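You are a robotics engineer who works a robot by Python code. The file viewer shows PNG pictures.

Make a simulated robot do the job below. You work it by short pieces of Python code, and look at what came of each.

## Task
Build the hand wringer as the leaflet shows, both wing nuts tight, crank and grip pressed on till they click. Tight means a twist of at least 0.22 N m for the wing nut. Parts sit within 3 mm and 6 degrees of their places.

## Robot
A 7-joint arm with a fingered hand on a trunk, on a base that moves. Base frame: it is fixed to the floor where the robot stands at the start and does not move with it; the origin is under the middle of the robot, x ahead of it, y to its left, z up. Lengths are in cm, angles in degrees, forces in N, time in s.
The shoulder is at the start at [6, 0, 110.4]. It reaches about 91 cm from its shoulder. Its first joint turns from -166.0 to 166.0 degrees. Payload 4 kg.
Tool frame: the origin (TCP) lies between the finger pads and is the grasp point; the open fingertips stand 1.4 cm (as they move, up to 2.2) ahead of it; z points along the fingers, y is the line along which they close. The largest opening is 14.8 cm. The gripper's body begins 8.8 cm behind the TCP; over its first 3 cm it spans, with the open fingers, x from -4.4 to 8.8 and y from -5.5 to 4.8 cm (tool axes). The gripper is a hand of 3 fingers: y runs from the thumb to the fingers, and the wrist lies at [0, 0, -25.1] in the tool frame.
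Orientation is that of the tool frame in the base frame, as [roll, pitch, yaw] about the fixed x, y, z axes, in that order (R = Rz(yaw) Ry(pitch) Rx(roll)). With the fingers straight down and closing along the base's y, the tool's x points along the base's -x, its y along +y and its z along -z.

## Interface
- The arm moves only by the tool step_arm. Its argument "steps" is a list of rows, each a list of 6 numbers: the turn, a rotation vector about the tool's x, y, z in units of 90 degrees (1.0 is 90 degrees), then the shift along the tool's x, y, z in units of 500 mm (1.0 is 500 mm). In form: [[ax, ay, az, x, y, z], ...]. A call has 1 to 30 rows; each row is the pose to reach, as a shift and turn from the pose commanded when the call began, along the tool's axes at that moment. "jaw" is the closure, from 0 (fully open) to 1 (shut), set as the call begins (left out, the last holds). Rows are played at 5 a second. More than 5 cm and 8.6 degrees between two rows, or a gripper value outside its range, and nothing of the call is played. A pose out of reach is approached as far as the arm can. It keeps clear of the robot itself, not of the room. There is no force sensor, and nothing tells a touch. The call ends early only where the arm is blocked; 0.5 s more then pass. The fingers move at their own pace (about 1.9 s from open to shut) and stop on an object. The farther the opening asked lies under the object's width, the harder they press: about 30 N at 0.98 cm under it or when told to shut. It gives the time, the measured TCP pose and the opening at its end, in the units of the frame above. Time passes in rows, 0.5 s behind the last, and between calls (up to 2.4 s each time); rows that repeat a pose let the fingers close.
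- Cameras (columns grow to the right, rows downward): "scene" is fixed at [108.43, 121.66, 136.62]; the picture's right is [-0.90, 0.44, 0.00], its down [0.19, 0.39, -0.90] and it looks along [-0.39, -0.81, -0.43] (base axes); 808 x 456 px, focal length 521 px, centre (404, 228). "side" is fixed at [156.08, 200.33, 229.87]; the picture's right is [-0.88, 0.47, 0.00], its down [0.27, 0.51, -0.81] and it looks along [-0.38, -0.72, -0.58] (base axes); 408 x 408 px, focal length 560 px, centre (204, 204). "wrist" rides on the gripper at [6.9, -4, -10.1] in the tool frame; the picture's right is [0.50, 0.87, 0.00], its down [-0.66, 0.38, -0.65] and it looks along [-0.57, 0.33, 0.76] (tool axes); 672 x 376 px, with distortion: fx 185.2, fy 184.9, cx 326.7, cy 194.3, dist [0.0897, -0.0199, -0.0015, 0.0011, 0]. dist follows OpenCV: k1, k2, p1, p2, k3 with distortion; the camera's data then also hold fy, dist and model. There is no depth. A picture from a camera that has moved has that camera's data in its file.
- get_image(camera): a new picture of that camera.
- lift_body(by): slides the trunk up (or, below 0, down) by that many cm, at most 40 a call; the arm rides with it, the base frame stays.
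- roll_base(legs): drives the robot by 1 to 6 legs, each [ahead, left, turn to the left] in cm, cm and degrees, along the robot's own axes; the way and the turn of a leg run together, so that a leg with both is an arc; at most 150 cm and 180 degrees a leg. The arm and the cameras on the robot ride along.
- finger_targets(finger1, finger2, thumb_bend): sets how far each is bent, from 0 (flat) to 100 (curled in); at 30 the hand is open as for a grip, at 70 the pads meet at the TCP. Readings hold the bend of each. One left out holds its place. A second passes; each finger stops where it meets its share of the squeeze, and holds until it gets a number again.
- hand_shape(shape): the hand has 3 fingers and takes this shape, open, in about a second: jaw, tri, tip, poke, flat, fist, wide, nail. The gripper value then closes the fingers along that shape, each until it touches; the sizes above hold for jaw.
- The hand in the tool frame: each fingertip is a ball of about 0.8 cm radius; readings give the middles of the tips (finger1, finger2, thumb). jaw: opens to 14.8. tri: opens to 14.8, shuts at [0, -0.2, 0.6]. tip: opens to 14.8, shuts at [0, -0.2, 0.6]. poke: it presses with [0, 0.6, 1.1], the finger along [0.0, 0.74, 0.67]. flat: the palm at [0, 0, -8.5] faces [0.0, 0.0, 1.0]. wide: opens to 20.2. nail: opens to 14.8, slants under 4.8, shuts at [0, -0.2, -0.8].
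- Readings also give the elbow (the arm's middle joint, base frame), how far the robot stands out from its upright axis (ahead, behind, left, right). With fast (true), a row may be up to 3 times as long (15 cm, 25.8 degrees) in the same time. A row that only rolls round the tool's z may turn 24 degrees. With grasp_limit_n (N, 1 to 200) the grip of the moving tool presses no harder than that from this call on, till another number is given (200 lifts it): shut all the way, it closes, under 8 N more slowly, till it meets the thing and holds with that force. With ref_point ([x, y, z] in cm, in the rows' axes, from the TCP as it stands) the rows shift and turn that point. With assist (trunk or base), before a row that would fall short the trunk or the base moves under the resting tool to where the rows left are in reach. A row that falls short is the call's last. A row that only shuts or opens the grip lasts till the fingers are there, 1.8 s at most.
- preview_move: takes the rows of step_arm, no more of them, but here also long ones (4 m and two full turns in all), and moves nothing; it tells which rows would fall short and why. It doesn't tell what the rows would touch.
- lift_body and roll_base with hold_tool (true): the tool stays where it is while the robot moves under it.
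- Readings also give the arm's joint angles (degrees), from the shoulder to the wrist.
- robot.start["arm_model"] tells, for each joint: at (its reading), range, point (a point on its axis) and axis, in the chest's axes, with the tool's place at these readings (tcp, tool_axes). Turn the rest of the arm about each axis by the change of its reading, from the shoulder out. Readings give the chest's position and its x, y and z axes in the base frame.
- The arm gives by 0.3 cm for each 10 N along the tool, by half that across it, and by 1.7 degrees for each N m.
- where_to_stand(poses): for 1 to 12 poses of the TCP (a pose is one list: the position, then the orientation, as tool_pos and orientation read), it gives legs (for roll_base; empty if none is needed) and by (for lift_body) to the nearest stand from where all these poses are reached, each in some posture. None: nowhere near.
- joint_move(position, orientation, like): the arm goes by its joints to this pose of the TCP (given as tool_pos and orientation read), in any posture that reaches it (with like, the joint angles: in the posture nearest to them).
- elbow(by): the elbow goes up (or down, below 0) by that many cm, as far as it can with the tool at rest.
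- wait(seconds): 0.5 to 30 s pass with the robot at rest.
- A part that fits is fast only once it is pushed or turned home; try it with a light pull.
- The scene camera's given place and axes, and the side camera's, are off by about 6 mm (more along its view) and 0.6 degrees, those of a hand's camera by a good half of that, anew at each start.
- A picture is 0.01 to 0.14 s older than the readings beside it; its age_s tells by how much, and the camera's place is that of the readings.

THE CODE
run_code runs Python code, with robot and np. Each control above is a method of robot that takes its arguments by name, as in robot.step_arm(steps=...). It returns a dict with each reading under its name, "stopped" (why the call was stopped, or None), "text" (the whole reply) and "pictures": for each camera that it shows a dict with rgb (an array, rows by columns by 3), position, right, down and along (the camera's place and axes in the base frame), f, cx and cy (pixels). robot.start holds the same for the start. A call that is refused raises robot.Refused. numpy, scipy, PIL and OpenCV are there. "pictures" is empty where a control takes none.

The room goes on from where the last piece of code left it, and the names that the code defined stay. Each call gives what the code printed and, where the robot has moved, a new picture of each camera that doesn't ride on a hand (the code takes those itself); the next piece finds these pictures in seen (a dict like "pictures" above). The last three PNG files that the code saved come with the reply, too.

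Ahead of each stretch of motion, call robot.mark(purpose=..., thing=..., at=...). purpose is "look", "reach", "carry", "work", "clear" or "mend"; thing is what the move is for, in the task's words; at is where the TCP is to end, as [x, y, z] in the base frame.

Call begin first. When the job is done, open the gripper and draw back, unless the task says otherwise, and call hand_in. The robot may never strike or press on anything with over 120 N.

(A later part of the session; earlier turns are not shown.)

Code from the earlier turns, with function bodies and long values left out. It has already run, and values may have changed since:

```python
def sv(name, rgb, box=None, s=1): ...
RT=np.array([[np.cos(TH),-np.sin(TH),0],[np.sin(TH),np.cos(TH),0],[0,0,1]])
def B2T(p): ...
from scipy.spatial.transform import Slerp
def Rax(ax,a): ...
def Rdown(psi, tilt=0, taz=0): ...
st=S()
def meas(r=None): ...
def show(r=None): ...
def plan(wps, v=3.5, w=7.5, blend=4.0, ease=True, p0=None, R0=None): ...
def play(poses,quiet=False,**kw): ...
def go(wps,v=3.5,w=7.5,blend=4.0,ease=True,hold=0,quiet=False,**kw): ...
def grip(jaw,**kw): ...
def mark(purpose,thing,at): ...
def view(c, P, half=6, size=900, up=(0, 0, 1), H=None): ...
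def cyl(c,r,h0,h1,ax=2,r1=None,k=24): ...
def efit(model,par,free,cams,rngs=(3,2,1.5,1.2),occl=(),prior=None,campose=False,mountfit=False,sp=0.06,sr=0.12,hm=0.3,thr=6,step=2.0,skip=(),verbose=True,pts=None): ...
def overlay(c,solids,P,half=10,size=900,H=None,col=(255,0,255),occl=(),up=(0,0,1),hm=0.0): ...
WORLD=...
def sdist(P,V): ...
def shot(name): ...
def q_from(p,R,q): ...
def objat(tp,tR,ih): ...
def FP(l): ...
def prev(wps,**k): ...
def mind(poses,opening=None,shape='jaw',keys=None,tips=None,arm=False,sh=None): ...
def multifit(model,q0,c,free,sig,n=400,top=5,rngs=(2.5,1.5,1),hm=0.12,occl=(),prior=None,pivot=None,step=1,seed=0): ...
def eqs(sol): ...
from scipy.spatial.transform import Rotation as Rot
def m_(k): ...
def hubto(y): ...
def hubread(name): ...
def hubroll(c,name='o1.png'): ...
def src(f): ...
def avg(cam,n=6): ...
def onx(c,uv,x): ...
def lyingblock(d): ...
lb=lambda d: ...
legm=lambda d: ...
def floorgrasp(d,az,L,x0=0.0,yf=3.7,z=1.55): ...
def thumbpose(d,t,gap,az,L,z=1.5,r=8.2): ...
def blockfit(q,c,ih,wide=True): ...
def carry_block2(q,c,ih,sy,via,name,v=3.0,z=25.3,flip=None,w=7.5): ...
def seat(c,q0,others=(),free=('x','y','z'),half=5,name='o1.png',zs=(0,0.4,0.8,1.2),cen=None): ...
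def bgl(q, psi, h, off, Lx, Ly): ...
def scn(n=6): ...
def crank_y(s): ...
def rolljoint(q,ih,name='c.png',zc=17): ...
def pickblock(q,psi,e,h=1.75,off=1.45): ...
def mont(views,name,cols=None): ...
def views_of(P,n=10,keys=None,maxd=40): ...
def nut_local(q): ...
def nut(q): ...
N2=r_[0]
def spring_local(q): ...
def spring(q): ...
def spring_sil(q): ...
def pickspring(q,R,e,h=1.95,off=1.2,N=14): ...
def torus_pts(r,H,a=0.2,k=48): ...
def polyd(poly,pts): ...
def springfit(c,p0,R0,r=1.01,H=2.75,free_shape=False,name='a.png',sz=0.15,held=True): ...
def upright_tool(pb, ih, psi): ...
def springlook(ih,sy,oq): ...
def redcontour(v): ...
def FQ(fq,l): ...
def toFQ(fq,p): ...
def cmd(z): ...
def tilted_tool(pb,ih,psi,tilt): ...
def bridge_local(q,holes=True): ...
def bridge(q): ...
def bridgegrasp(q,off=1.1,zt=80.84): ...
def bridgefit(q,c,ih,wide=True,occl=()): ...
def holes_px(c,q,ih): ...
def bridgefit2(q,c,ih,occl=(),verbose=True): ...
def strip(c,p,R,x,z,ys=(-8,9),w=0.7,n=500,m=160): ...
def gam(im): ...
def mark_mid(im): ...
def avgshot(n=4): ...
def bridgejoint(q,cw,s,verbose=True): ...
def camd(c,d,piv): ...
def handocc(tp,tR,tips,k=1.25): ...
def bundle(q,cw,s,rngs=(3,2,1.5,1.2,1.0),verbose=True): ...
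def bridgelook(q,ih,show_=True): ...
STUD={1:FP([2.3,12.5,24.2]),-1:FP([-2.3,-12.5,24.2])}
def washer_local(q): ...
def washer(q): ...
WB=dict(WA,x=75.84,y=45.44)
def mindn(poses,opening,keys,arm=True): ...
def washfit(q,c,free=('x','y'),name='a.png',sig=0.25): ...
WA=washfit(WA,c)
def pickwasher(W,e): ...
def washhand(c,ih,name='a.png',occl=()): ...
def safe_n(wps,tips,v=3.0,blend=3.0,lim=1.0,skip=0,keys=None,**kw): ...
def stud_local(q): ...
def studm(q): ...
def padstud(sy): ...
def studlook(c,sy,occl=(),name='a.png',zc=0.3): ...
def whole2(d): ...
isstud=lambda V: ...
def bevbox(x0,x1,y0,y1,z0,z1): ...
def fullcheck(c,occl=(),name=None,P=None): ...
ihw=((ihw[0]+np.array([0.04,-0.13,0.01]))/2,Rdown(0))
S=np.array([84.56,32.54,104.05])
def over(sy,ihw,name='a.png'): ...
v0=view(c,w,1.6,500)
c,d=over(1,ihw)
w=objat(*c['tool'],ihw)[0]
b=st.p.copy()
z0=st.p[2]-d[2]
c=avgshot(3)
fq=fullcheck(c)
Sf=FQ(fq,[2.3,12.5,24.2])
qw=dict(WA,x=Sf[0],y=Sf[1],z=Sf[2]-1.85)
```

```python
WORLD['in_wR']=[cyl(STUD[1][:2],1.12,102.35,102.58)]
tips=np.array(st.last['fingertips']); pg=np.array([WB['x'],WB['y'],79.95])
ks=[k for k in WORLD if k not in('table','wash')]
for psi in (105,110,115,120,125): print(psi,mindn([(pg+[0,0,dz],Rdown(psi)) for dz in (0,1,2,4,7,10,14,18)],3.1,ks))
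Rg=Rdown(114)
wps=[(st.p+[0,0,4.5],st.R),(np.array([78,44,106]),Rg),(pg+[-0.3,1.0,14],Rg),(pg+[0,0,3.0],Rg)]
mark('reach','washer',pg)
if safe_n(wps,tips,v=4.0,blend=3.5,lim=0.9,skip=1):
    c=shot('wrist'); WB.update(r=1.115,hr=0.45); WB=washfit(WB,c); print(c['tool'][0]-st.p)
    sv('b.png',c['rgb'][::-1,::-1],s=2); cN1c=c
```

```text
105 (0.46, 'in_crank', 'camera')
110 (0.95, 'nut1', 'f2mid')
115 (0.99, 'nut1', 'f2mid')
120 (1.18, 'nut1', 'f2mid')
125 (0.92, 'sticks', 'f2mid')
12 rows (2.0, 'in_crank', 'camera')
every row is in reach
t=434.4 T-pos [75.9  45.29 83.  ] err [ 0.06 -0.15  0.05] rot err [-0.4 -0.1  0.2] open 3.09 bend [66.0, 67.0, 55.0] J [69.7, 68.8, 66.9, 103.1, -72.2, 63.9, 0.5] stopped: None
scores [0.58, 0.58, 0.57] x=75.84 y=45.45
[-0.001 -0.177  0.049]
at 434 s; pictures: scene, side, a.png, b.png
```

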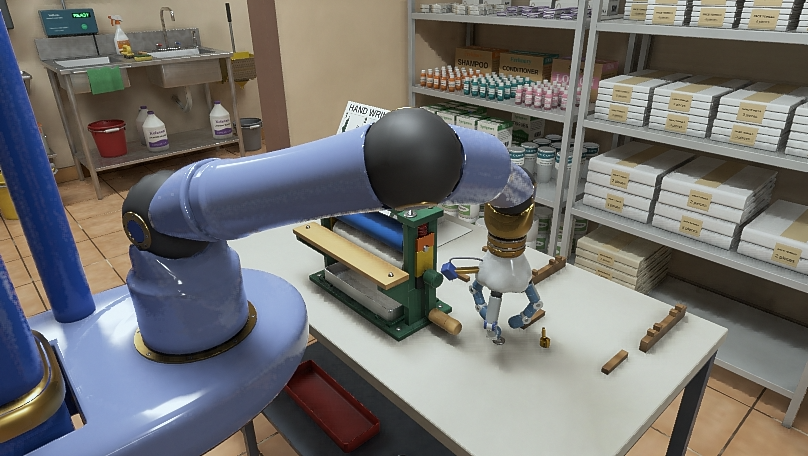

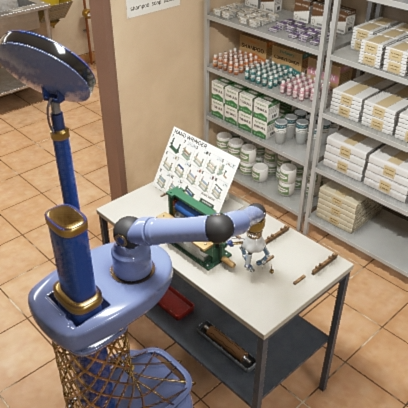

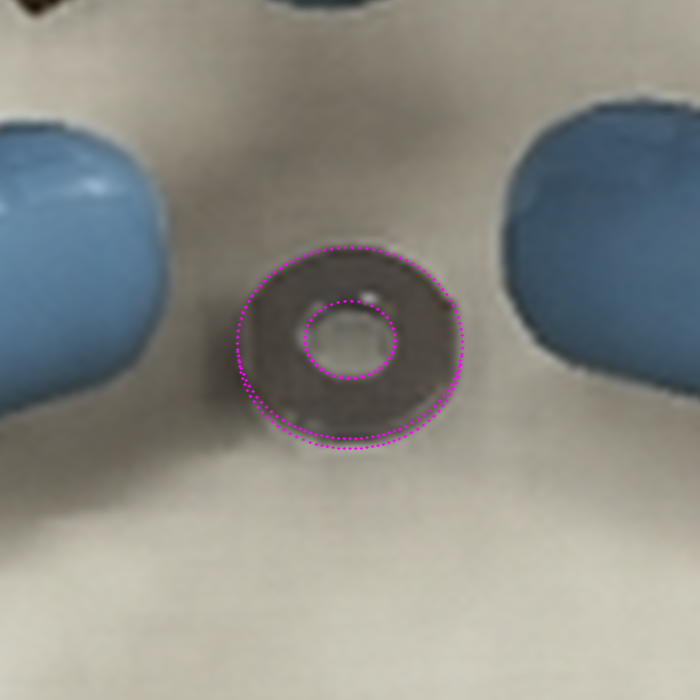

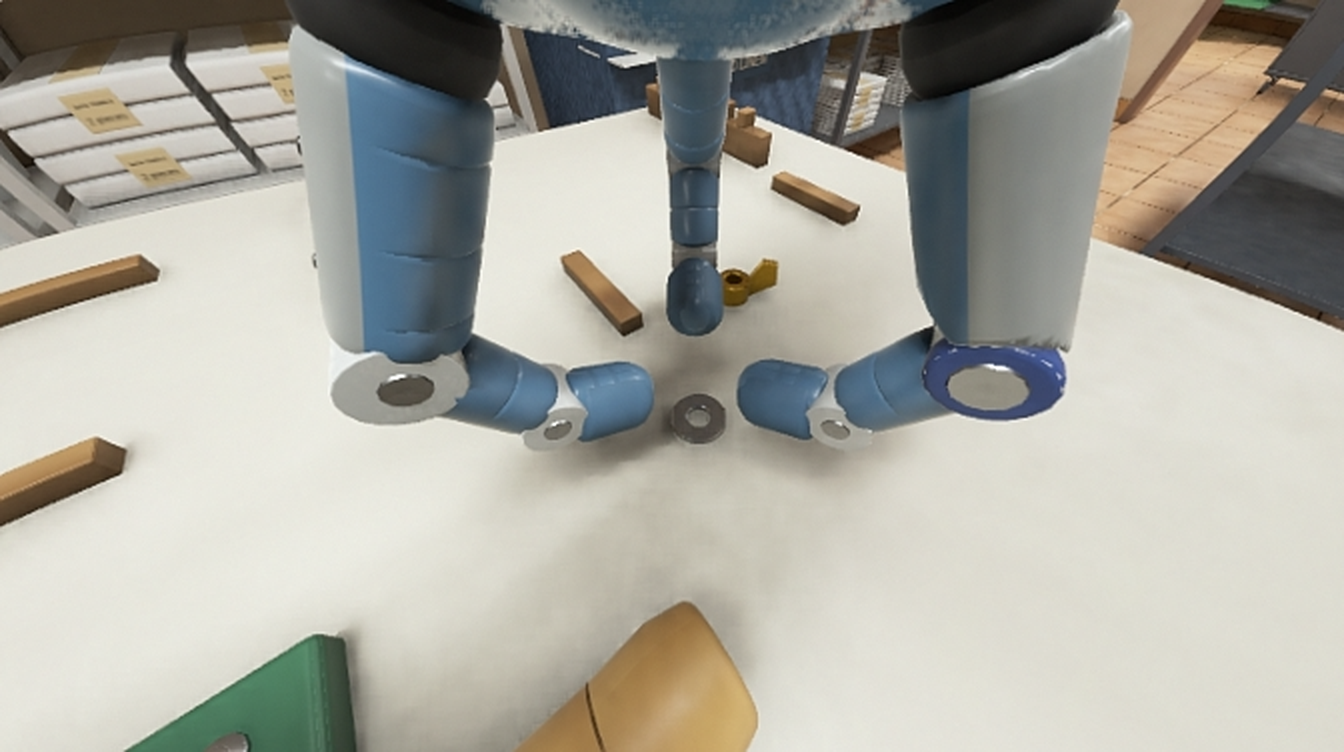

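```python
print([k for k in st.last if 'elbow' in k],B2T(st.last['elbow']).round(1))
c0=pickwasher(WB,np.array([0.06,-0.14,0]))
mark('carry','washer',[*STUD[-1][:2],102.5])
play([(st.p+[0,0,dz],st.R) for dz in (0.5,1.3,2.1,2.9)]); print(st.last['fingertips'])
c=shot('wrist'); q,ihw=washhand(c,(np.array([0,-0.1,0.0]),Rdown(0)))
```

```text
['elbow'] [103.9  54.7 121.3]
t=435.4 T-pos [75.91 45.41 79.98] err [ 0.13 -0.19  0.16] rot err [-0.4  0.1  0.2] open 3.09 bend [67.0, 67.0, 55.0] J [68.6, 71.8, 64.2, 102.3, -75.4, 61.6, 1.5] stopped: None
[[2.01, 1.07, -0.7], [-2.02, 1.19, -0.82], [-0.03, -2.41, -0.9]]
t=436.1 T-pos [75.93 45.4  79.96] err [ 0.15 -0.19  0.14] rot err [-0.4  0.1  0.2] open 2.0 bend [71.0, 71.0, 59.0] J [68.7, 71.8, 64.1, 102.4, -75.4, 61.6, 1.5] stopped: None
[[1.45, 0.91, -0.81], [-1.39, 0.79, -0.86], [0.06, -1.7, -0.87]]
t=437.3 T-pos [75.86 45.41 82.79] err [ 0.08 -0.19  0.07] rot err [-0.4  0.1  0.2] open 1.61 bend [71.0, 71.0, 59.0] J [69.9, 69.0, 67.0, 103.0, -72.4, 63.9, 0.4] stopped: None
[[1.3, 0.75, -0.76], [-1.32, 0.71, -0.76], [0.01, -1.59, -0.81]]
0.45 {'x': -0.04, 'y': 0.06, 'z': -0.01, 'a': -1.31, 'b': 1.75, 'g': 0.0}
0.45 {'x': -0.04, 'y': 0.06, 'z': -0.01, 'a': -1.31, 'b': 1.73, 'g': 0.0}
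0.45 {'x': -0.04, 'y': 0.06, 'z': -0.01, 'a': -1.34, 'b': 1.79, 'g': 0.0}
x=-0.041(0.06) y=0.053(0.04) z=-0.016(0.08) a=-2.222(2.00) b=2.154(1.50) g=0.000(0.01)
   wrist 74 med|e|=0.23 
in hand [ 0.04 -0.05  0.02] [-0.038  0.039 -0.999]
at 437 s; pictures: scene, side, b.png, a.png
```

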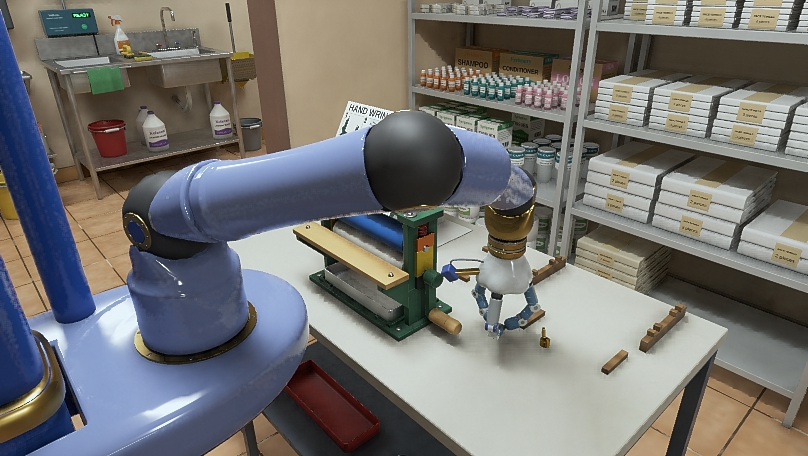

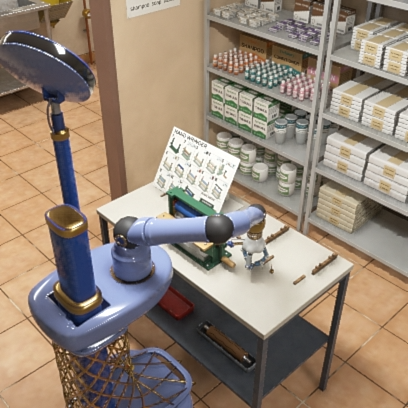

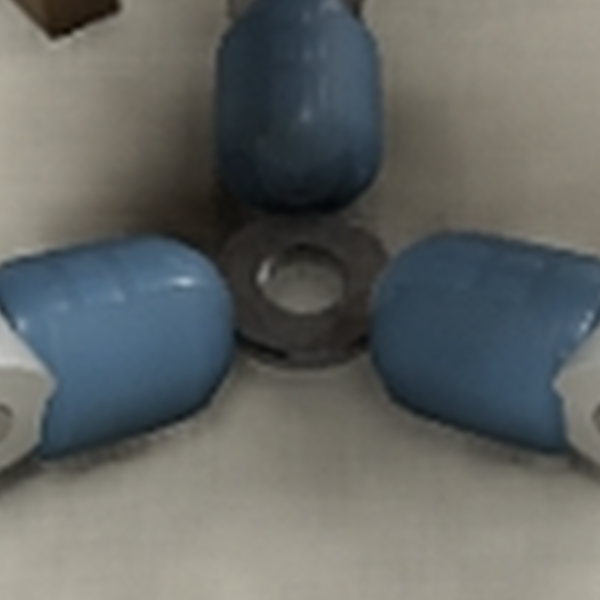

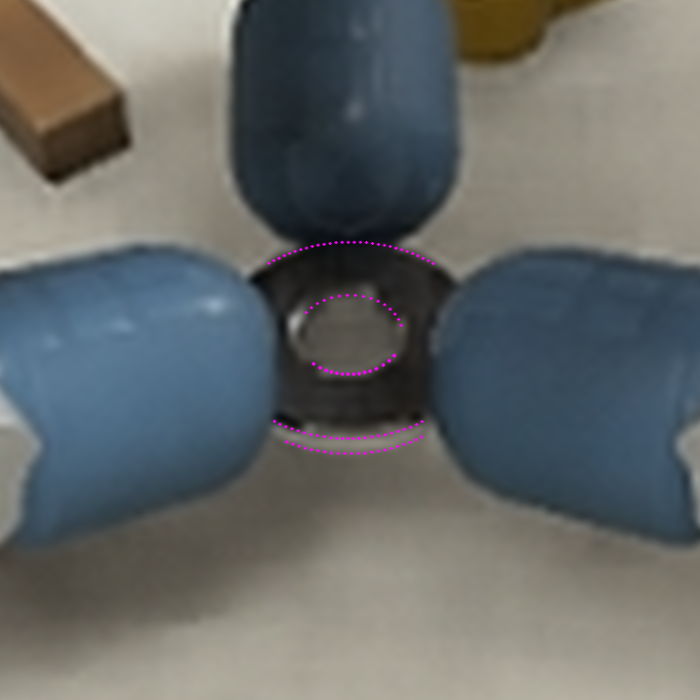

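```python
WORLD.pop('wash',None); tips=np.array(st.last['fingertips'])
R=Rdown(95); sl=Slerp([0,1],Rot.from_matrix([st.R,R])); tp=STUD[-1]+[0,0,1.3]-R@ihw[0]-[0.1,-0.05,0.3]
wps=[([75.3,46,92],st.R),([74.5,43,105.5],sl(0.2).as_matrix()),([76.5,25,108],sl(0.65).as_matrix()),(tp+[-0.5,2.0,2.6],R),(tp,R)]
if safe_n(wps,tips,v=3.4,blend=3.5):
    print(st.last['fingertips'],B2T(st.last['elbow']).round(1))
    c=avgshot(3); q,ihw2=washhand(c,ihw,name='b.png'); ihw=((ihw[0]+ihw2[0])/2,Rdown(0))
    c,d=over(-1,ihw)
    fq=fullcheck(c,eqs(washer(q)[:1]),'c.png',FP([1,-4,18]))
```

```text
19 rows (1.17, 'in_studs', 'f1distal')
every row is in reach
t=441.6 T-pos [ 80.26   7.56 105.42] err [ 0.15 -0.02  0.17] rot err [-0.1 -0.   0.5] open 1.56 bend [71.0, 72.0, 58.0] J [31.2, 37.2, 80.1, 103.0, -38.3, 73.7, 53.4] stopped: None
[[1.26, 0.74, -0.78], [-1.27, 0.71, -0.72], [-0.06, -1.75, -0.73]] [ 98.4  33.6 136.5]
0.4 {'x': -0.01, 'y': -0.04, 'z': -0.01, 'a': -0.44, 'b': 0.76, 'g': -0.0}
0.4 {'x': -0.01, 'y': -0.04, 'z': -0.01, 'a': -0.37, 'b': 0.72, 'g': -0.0}
0.4 {'x': -0.0, 'y': -0.04, 'z': -0.01, 'a': -0.37, 'b': 0.9, 'g': 0.0}
x=0.007(0.06) y=-0.041(0.04) z=-0.007(0.08) a=-0.265(2.13) b=1.023(1.42) g=0.000(0.01)
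   wrist 82 med|e|=0.34 
in hand [ 0.03 -0.09  0.02] [-0.055  0.043 -0.998]
x=82.458(0.01) y=20.056(0.01) z=79.927(0.02) yaw=0.524(0.04)
   wrist 911 med|e|=0.31 
washer - stud [ 0.   -0.04  1.3 ]
x=82.459(0.01) y=20.056(0.01) z=79.925(0.02) yaw=0.525(0.04)
   wrist 916 med|e|=0.30
at 442 s; pictures: scene, side, b.png, a.png, c.png
```

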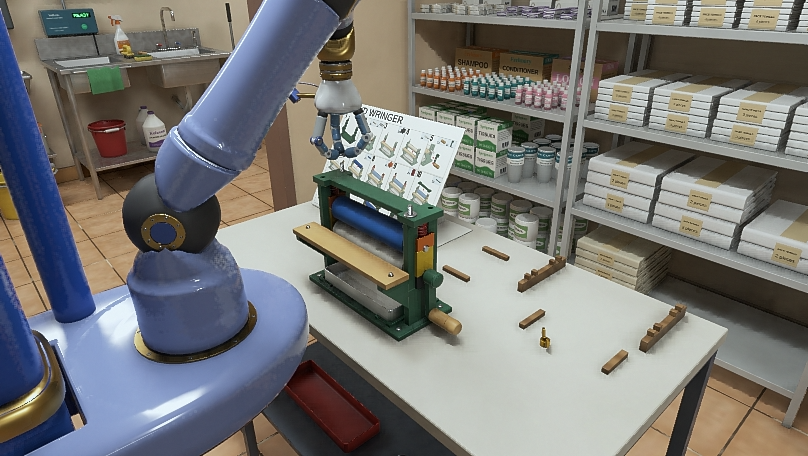

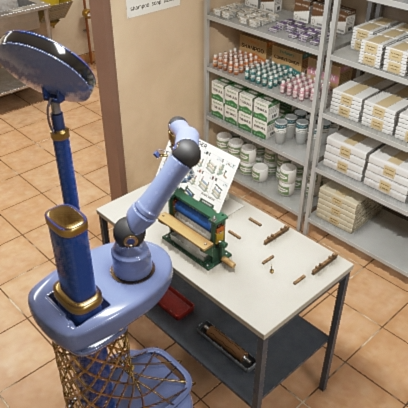

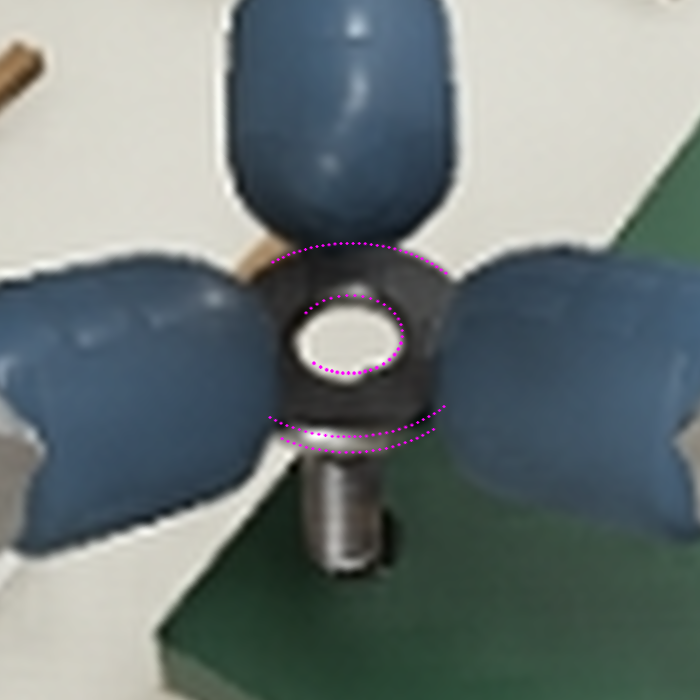

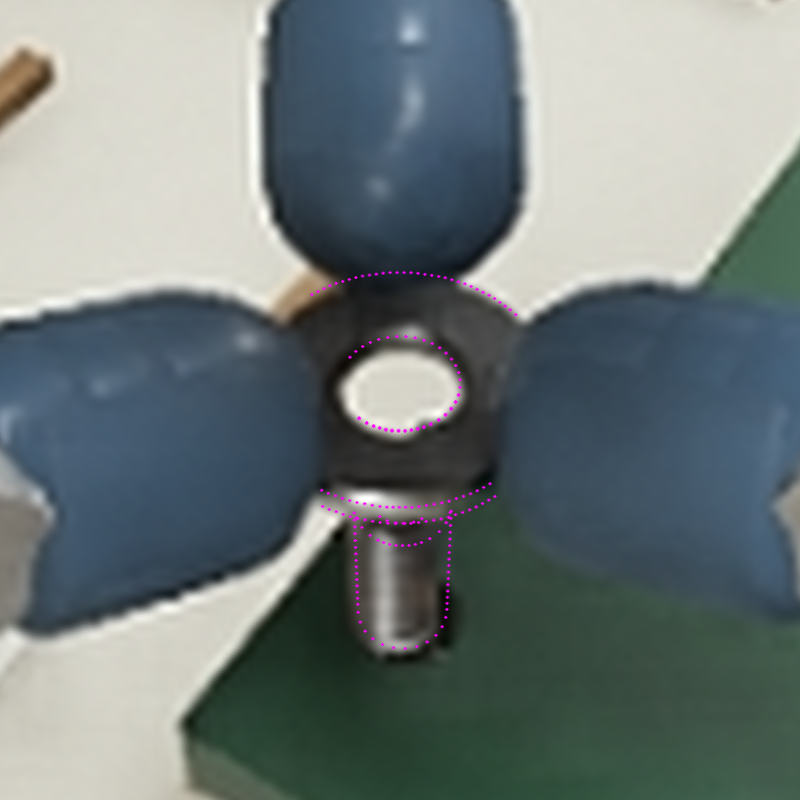

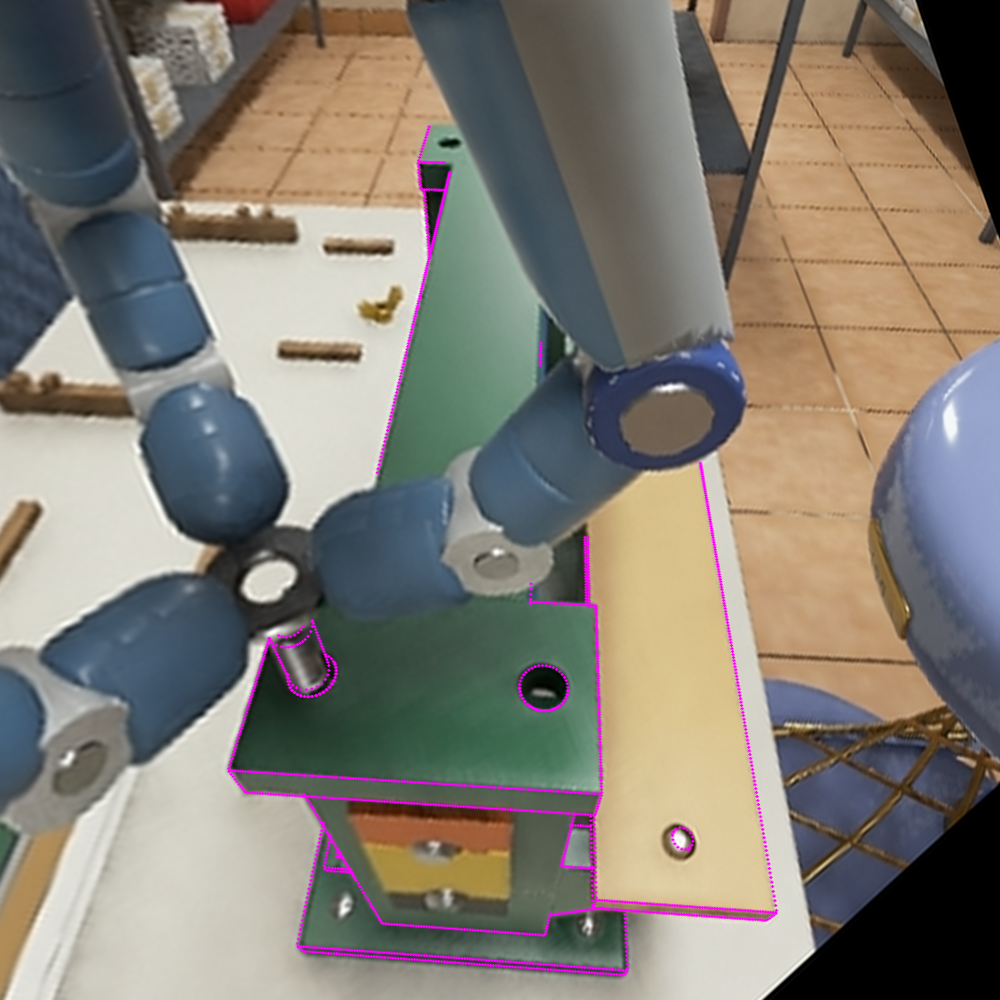

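```python
b=st.p+[-0.03,0.0,0]; z0=st.p[2]-d[2]
play([(np.r_[b[:2],z0+z],st.R) for z in (0.7,0.3,0.05,-0.25)]); print(st.last['fingertips'])
c,d=over(-1,ihw); w=objat(*c['tool'],ihw)[0]
sv('b.png',gam(view(c,w,1.6,600)['rgb']))
```

```text
t=442.7 T-pos [ 80.12   7.57 104.11] err [ 0.04 -0.    0.41] rot err [-0.1  0.1  0.5] open 1.56 bend [71.0, 72.0, 58.0] J [30.6, 37.9, 78.6, 104.4, -39.3, 71.6, 54.0] stopped: None
[[1.26, 0.74, -0.78], [-1.27, 0.71, -0.72], [-0.06, -1.75, -0.73]]
x=82.432(0.01) y=20.053(0.01) z=80.046(0.02) yaw=0.634(0.04)
   wrist 849 med|e|=0.26 
washer - stud [-0.06 -0.05 -0.14]
at 443 s; pictures: scene, side, a.png, b.png
```

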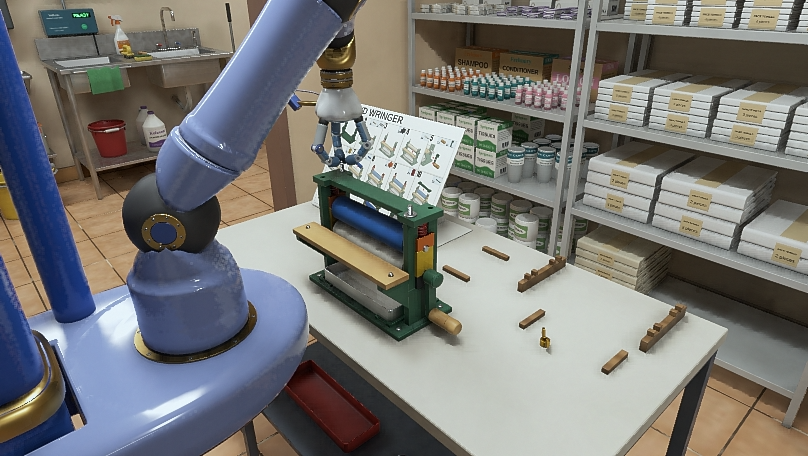

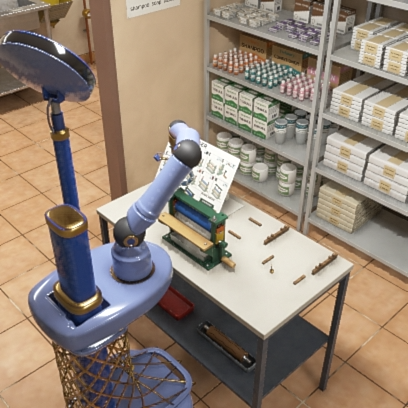

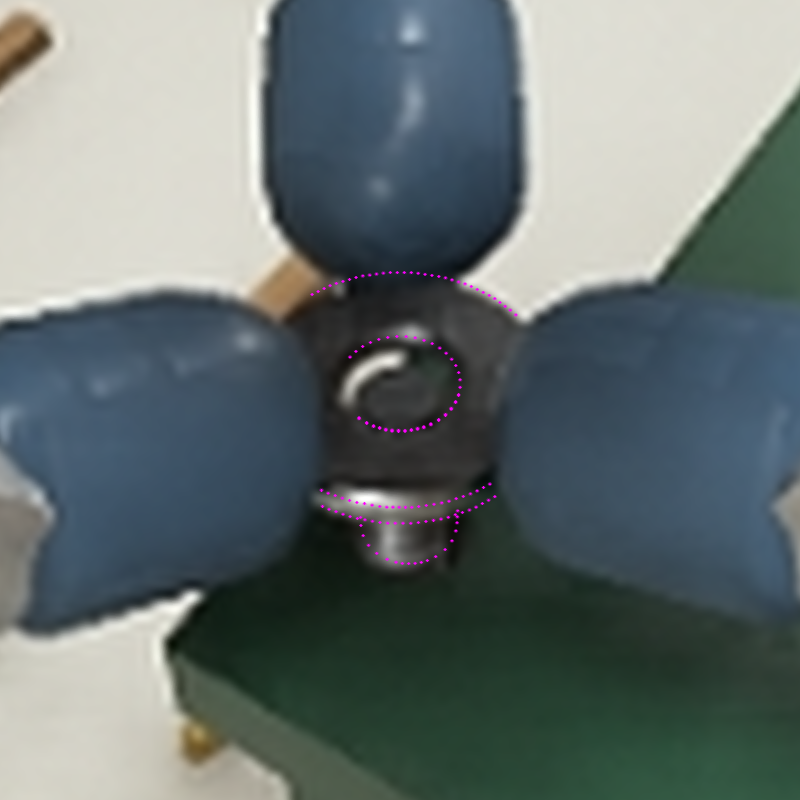

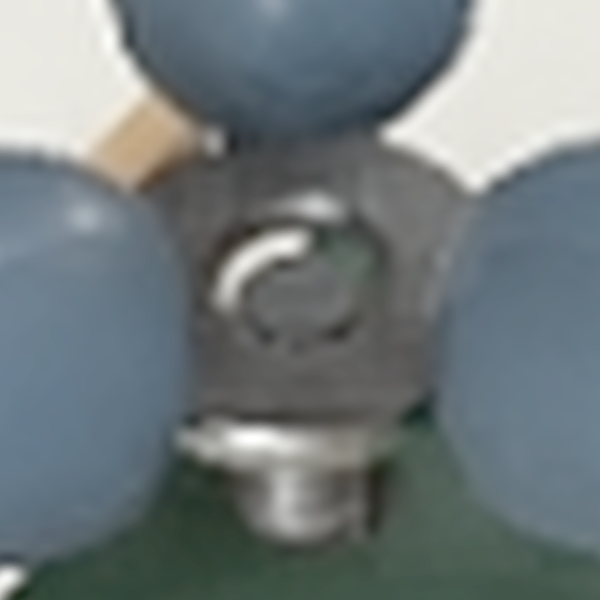

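```python
b=st.p.copy(); z0=st.p[2]-d[2]+0.1
play([(np.r_[b[:2],z0+z],st.R) for z in (-0.4,-0.8,-1.3,-1.7)]); print(st.last['fingertips'])
c,d=over(-1,ihw); w=objat(*c['tool'],ihw)[0]
sv('b.png',gam(view(c,w,2,600)['rgb']))
```

```text
t=443.8 T-pos [ 80.26   7.6  102.54] err [0.18 0.02 0.3 ] rot err [-0.1 -0.   0.5] open 1.56 bend [71.0, 72.0, 58.0] J [30.1, 39.2, 78.0, 105.8, -41.1, 70.2, 55.3] stopped: None
[[1.42, 0.69, -0.84], [-1.27, 0.71, -0.72], [-0.06, -1.75, -0.73]]
x=82.527(0.01) y=20.016(0.01) z=79.956(0.02) yaw=0.605(0.04)
   wrist 867 med|e|=0.25 
washer - stud [-0.02 -0.01 -1.62]
at 444 s; pictures: scene, side, a.png, b.png
```

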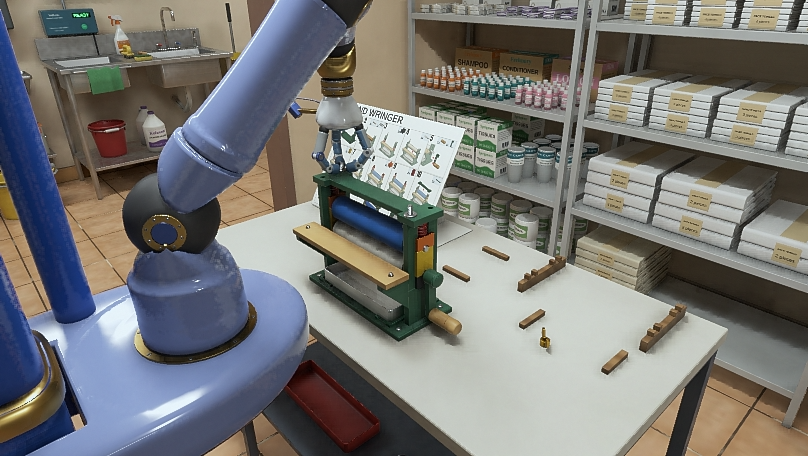

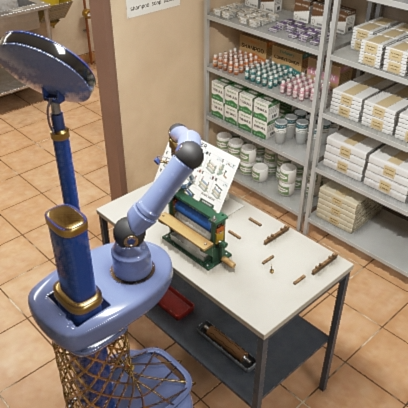

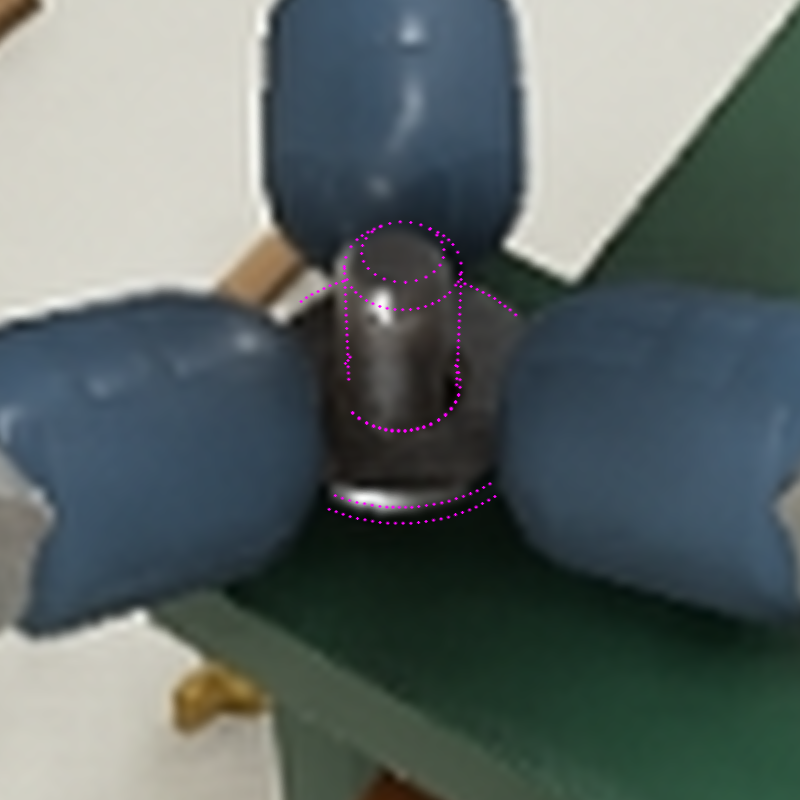

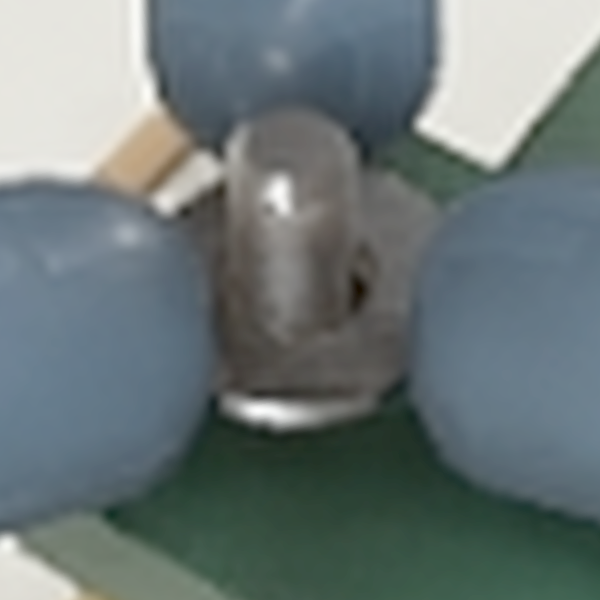

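```python
mark('clear','washer',st.p+[0,0,5])
grip(0.79); print(st.last['fingertips'])
c=avgshot(3); fq=fullcheck(c); Sf=FQ(fq,[-2.3,-12.5,24.2]); qw=dict(WA,x=Sf[0],y=Sf[1],z=Sf[2]-1.85)
mont([overlay(c,washer(qw)+studm(dict(x=Sf[0],y=Sf[1],z=Sf[2],yaw=0)),Sf-[0,0,1.5],3,700,hm=0.0),gam(view(c,Sf-[0,0,1.5],3,700)['rgb'])],'a.png')
WORLD['in_wL']=[cyl(STUD[-1][:2],1.12,102.35,102.58)]
ks=[k for k in WORLD if k not in('table','nut2')]
for psi in (87.7,267.7):
    R=Rdown(psi); p=np.array([N2['x'],N2['y'],81.6])
    print(psi,[mind([(p+[0,0,dz],R) for dz in (0,2,4,7,10,13,16,19,22)],opening=4.4,keys=[k],arm=True) for k in ('frame','leaflet','in_bridge','in_blue','in_white','tray','nut2')])
```

```text
t=445.0 T-pos [ 80.27   7.61 102.56] err [0.19 0.03 0.32] rot err [-0.1  0.1  0.5] open 3.02 bend [66.0, 67.0, 54.0] J [30.2, 39.2, 78.1, 105.8, -41.0, 70.2, 55.3] stopped: None
[[2.01, 1.21, -0.84], [-2.01, 1.1, -0.81], [-0.01, -2.42, -0.81]]
x=82.524(0.01) y=20.038(0.01) z=79.958(0.02) yaw=0.588(0.04)
   wrist 909 med|e|=0.29 
87.7 [(-0.4, 'frame', 'thumbdistal'), (3.17, 'leaflet', 'f1distal'), (1.47, 'in_bridge', 'camera'), (1.16, 'in_blue', 'thumbknuckle'), (1.23, 'in_white', 'thumbknuckle'), (-0.57, 'tray', 'thumbmid'), (0.52, 'nut2', 'f2distal')]
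267.7 [(0.94, 'frame', 'f1distal'), (1.52, 'leaflet', 'thumbknuckle'), (3.36, 'in_bridge', 'f2knuckle'), (3.78, 'in_blue', 'f1knuckle'), (3.85, 'in_white', 'f1knuckle'), (1.36, 'tray', 'f1mid'), (0.52, 'nut2', 'f2distal')]
at 445 s; pictures: scene, side, a.png
```

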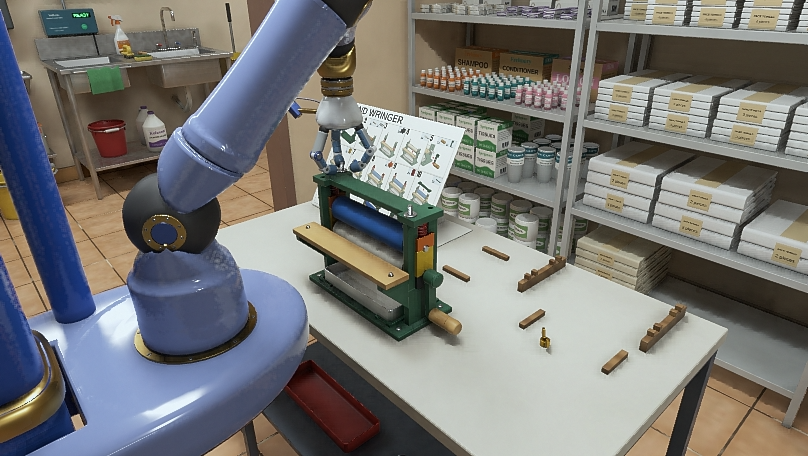

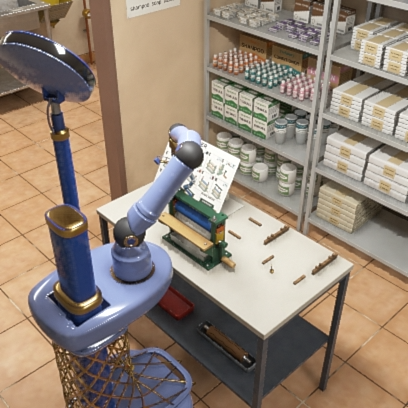

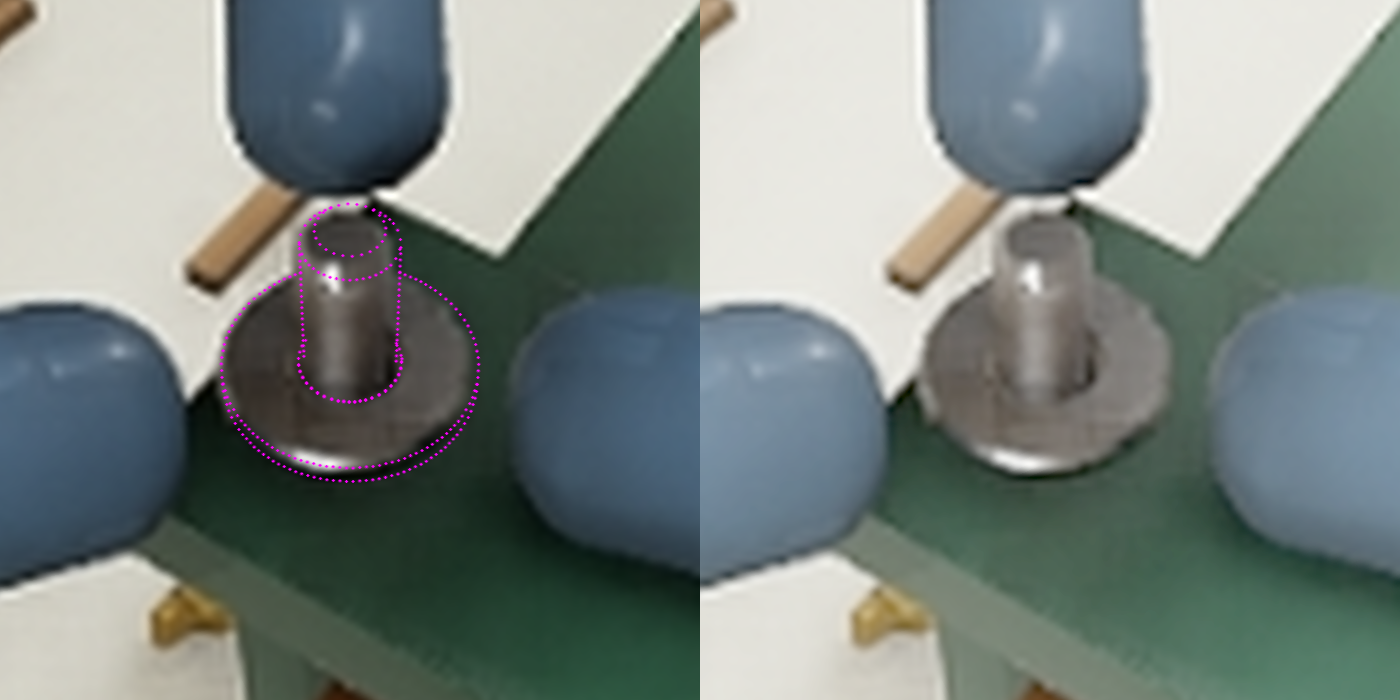

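```python
def psi_now(R=None):
    R=st.R if R is None else R; return np.degrees(np.arctan2(-R[0,1],R[1,1]))
print(psi_now())
p1=st.p+[-0.3,0,5.3]
go([(st.p+[0,0,2.6],Rdown(101)),(p1,Rdown(112))],v=3.0,w=8,blend=1,ease=False)
st.last=robot.hand_shape(shape='jaw'); show()
pg=np.array([N2['x'],N2['y'],81.6]); Rg=Rdown(267.7)
wps=[([73,12,108],Rdown(165)),([70.3,14.5,101],Rdown(225)),([70.6,14.3,94],Rg),(pg+[0,0,4.0],Rg)]
ps=plan(wps,v=3.5,w=8.3,blend=3); ks=[k for k in WORLD if k not in('table',)]
for i in range(len(ps)): print(i,ps[i][0].round(1),round(psi_now(ps[i][1])),mind([ps[i]],opening=max(4.4,14.8-1.5*i),keys=ks,arm=True))
prev(wps,v=3.5,w=8.3,blend=3)
```

```text
95.0
t=446.0 T-pos [ 79.85   7.59 107.91] err [0.07 0.01 0.37] rot err [-0.1 -0.1  0.4] open 3.01 bend [66.0, 67.0, 54.0] J [32.2, 40.3, 85.5, 99.4, -40.7, 79.9, 38.0] stopped: None
t=446.9 T-pos [ 79.88   7.54 107.92] err [ 0.09 -0.04  0.38] rot err [-0.2  0.   0.2] open 14.6 bend [31.0, 31.0, 31.0] J [32.3, 40.2, 85.5, 99.5, -40.7, 79.7, 38.3] stopped: None
0 [ 79.3   7.9 107.6] 116 (4.18, 'in_bridge', 'thumbdistal')
1 [ 78.2   8.6 107.6] 124 (3.82, 'in_bridge', 'thumbdistal')
2 [ 77.2   9.3 107.7] 132 (3.89, 'in_bridge', 'thumbdistal')
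3 [ 76.1  10.  107.8] 141 (3.48, 'in_studs', 'f1distal')
4 [ 75.1  10.6 107.9] 149 (3.07, 'in_studs', 'f1distal')
5 [ 74.1  11.3 107.9] 157 (3.57, 'in_studs', 'f1distal')
6 [ 73.2  11.9 107.8] 165 (4.39, 'in_studs', 'f1distal')
7 [ 72.6  12.3 107.1] 173 (4.92, 'in_studs', 'f1mid')
8 [ 72.3  12.7 106.1] -179 (4.69, 'in_studs', 'f1mid')
9 [ 71.9  13.  105.2] -171 (4.59, 'in_bridge', 'f1distal')
10 [ 71.5  13.4 104.2] -162 (4.52, 'in_bridge', 'f1mid')
11 [ 71.2  13.7 103.3] -154 (4.41, 'in_bridge', 'f1mid')
12 [ 70.8  14.  102.3] -146 (4.34, 'in_bridge', 'f1mid')
13 [ 70.5  14.3 101.3] -138 (4.21, 'in_bridge', 'f1knuckle')
14 [ 70.3  14.5 100.2] -130 (3.89, 'in_bridge', 'f1knuckle')
15 [70.4 14.4 98.8] -122 (3.83, 'in_bridge', 'f1knuckle')
16 [70.5 14.4 97.5] -114 (4.21, 'in_bridge', 'f1knuckle')
17 [70.5 14.4 96.2] -105 (4.68, 'in_bridge', 'f1knuckle')
18 [70.6 14.3 94.8] -97 (5.21, 'frame', 'f2knuckle')
19 [70.8 14.2 92.6] -92 (4.51, 'frame', 'f2knuckle')
20 [71.4 14.1 89.3] -92 (3.98, 'frame', 'f2knuckle')
21 [71.8 13.9 86.8] -92 (3.23, 'nut2', 'f2distal')
22 [72.  13.9 85.6] -92 (2.2, 'nut2', 'f2distal')
every row is in reach
at 447 s; pictures: scene, side
```

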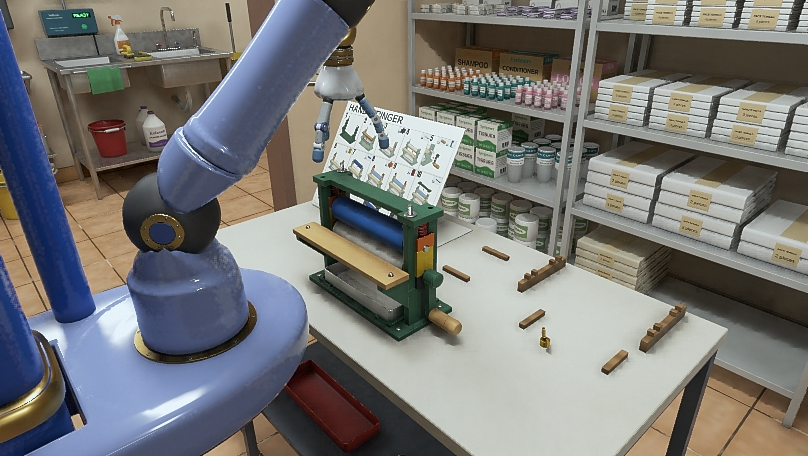

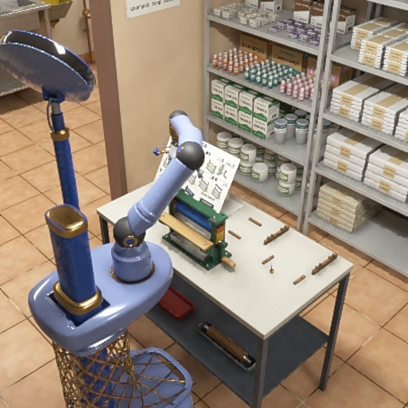

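```python
AM=robot.start['arm_model']
def fk(j,r=None):
    r=r or st.last; cp=B2T(r['chest position']); cR=RT.T@np.array(r['chest axes']).T
    R=np.eye(3); t=np.zeros(3); pts=[]; axs=[]
    for i in range(7):
        P=R@np.array(AM['point'][i])+t; a=R@np.array(AM['axis'][i]); pts.append(P); axs.append(a)
        Q=Rax(a/np.linalg.norm(a),j[i]-AM['at'][i]); R=Q@R; t=Q@(t-P)+P
    tcp=R@np.array(AM['tcp'])+t; tR=R@np.array(AM['tool_axes']).T
    return cp+cR@tcp,cR@tR,np.array(pts)@cR.T+cp,np.array(axs)@cR.T
def simarm(ps,j0=None):
    j=np.array(j0 if j0 is not None else st.last['joint angles'],float); out=[]
    for p,R in ps:
        for it in range(6):
            tp,tR,P,A=fk(j); J=np.array([np.r_[np.cross(a,tp-q),a*30] for q,a in zip(P,A)]).T
            e=np.r_[p-tp,Rot.from_matrix(R@tR.T).as_rotvec()*30]; j=j+np.degrees(np.linalg.pinv(J)@e)
        out.append((j.copy(),fk(j)[2]))
    return out
def armclear(out,keys):
    best=(99,)
    for i,(j,P) in enumerate(out):
        E,W,S=P[3],P[5],P[1]; A=np.array([W+(E-W)*s for s in np.linspace(0,1,12)]+[S+(E-S)*s for s in np.linspace(.3,.9,5)]); r=np.r_[np.linspace(4.3,5.2,12),[5.3]*5]
        for k in keys: best=min(best,(round(float((np.min([sdist(A,V) for V in WORLD[k]],0)-r).min()),1),k,i))
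    return best
tp,tR,P,A=fk(st.last['joint angles']); print(tp.round(2),meas()[0].round(2),P[3].round(1),B2T(st.last['elbow']).round(1))
out=simarm(ps+[(pg,Rg)]); print(out[-1][0].round(0),out[-1][1][3].round(1),armclear(out,['in_bridge','in_studs','frame']))
```

```text
[ 79.73   7.45 107.8 ] [ 79.88   7.54 107.92] [ 97.8  34.5 135.8] [ 97.9  34.8 136. ]
[  34.   86.   80.  100.  -87.   80. -112.] [ 88.3  41.5 112.2] (1.4, 'in_studs', 23)
at 447 s; pictures: none, as the robot has not moved
```

```python
j0=[82.3,47.9,98.9,121.9,-49.1,75.0,2.4]; p0,R0,_,_=fk(j0)
pw=np.array([75.84,45.44,79.95]); w_=[(p0+[0,0,4.5],R0),(np.array([78,44,106]),Rdown(114)),(pw+[-0.3,1.0,14],Rdown(114)),(pw+[0,0,3.0],Rdown(114))]
o=simarm(plan(w_,v=4,blend=3.5,p0=p0,R0=R0),j0); print(o[-1][0].round(0),o[-1][1][3].round(1),'actual [69.7,68.8,66.9,103.1,-72.2,63.9,0.5] elbow 103.9 54.7 121.3')
tp,tR,P,A=fk(st.last['joint angles']); S,E,W=P[1],P[3],P[5]; u=(W-S)/np.linalg.norm(W-S); n=np.array([0,0,1.])-u*u[2]; n/=np.linalg.norm(n)
rv=(E-S)-u*((E-S)@u); print('swing',np.degrees(np.arccos(rv@n/np.linalg.norm(rv))).round(1),'top z',(S+u*((E-S)@u)+n*np.linalg.norm(rv))[2].round(1))
```

```text
[ 70.  69.  67. 103. -73.  64.   1.] [104.2  54.7 121.1] actual [69.7,68.8,66.9,103.1,-72.2,63.9,0.5] elbow 103.9 54.7 121.3
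swing 46.7 top z 142.2
at 447 s; pictures: none, as the robot has not moved
```

```python
mark('reach','wing nut',pg)
st.last=robot.elbow(by=5.7); show(); print(B2T(st.last['elbow']).round(1))
out=simarm(ps+[(pg,Rg)]); print(out[-1][0].round(0),out[-1][1][3].round(1),armclear(out,['in_bridge','in_studs','frame']))
```

```text
t=448.1 T-pos [ 79.87   7.55 107.93] err [ 0.09 -0.03  0.39] rot err [-0.2  0.   0.1] open 14.78 bend [30.0, 30.0, 30.0] J [18.3, 20.5, 54.6, 99.5, -17.5, 69.1, 18.7] stopped: None
[104.5  27.4 141.4]
[  27.   67.   61.  100.  -69.   59. -116.] [ 88.6  37.3 122. ] (4.4, 'in_bridge', 23)
at 448 s; pictures: scene, side
```

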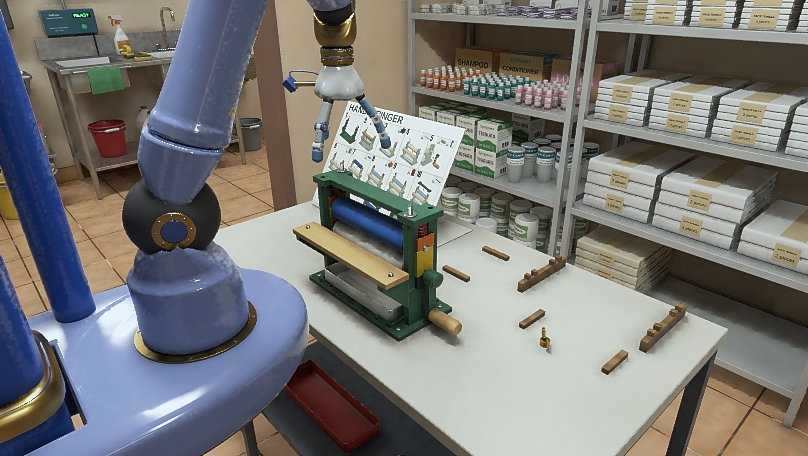

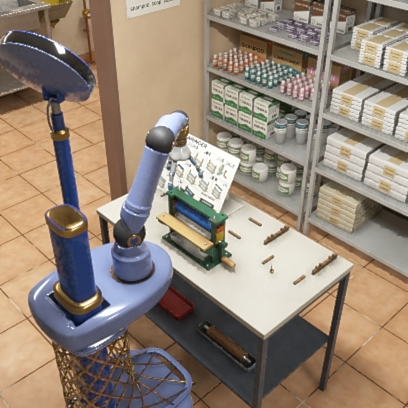

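```python
play(ps,jaw=1-4.4/14.8); print(st.last['fingertips'],B2T(st.last['elbow']).round(1))
c=avgshot(2); cN2c=c
N2.update(rx_=0.,ry_=0.)
q=multifit(nut,N2,c,['x','y','yaw'],[0.25,0.25,3],n=200,hm=0.1,step=0.7)
q=efit(nut,q,['x','y','yaw'],[c],rngs=(1.5,1.0),step=0.7,thr=5,hm=0.1); print(c['tool'][0]-st.p)
sv('a.png',overlay(c,nut(q),[q['x'],q['y'],81.2],4,900,hm=0.1)['rgb']); sv('b.png',c['rgb'][::-1,::-1],s=2)
```

```text
t=453.3 T-pos [72.03 13.93 85.72] err [0.07 0.07 0.12] rot err [-0.1 -0.2  0.1] open 4.4 bend [58.0, 58.0, 58.0] J [28.2, 62.7, 64.3, 100.4, -64.2, 62.5, -118.5] stopped: None
[[2.48, 1.47, 0.63], [-2.63, 1.45, 0.55], [0.03, -3.04, 0.6]] [ 89.7  37.9 124.7]
scores [0.41, 0.41, 0.41, 0.41, 0.41] x=72.01 y=13.93 yaw=87.06
x=72.011(0.01) y=13.929(0.02) yaw=86.970(0.39)
   wrist 257 med|e|=0.41 
[0.128 0.093 0.226]
at 453 s; pictures: scene, side, a.png, b.png
```

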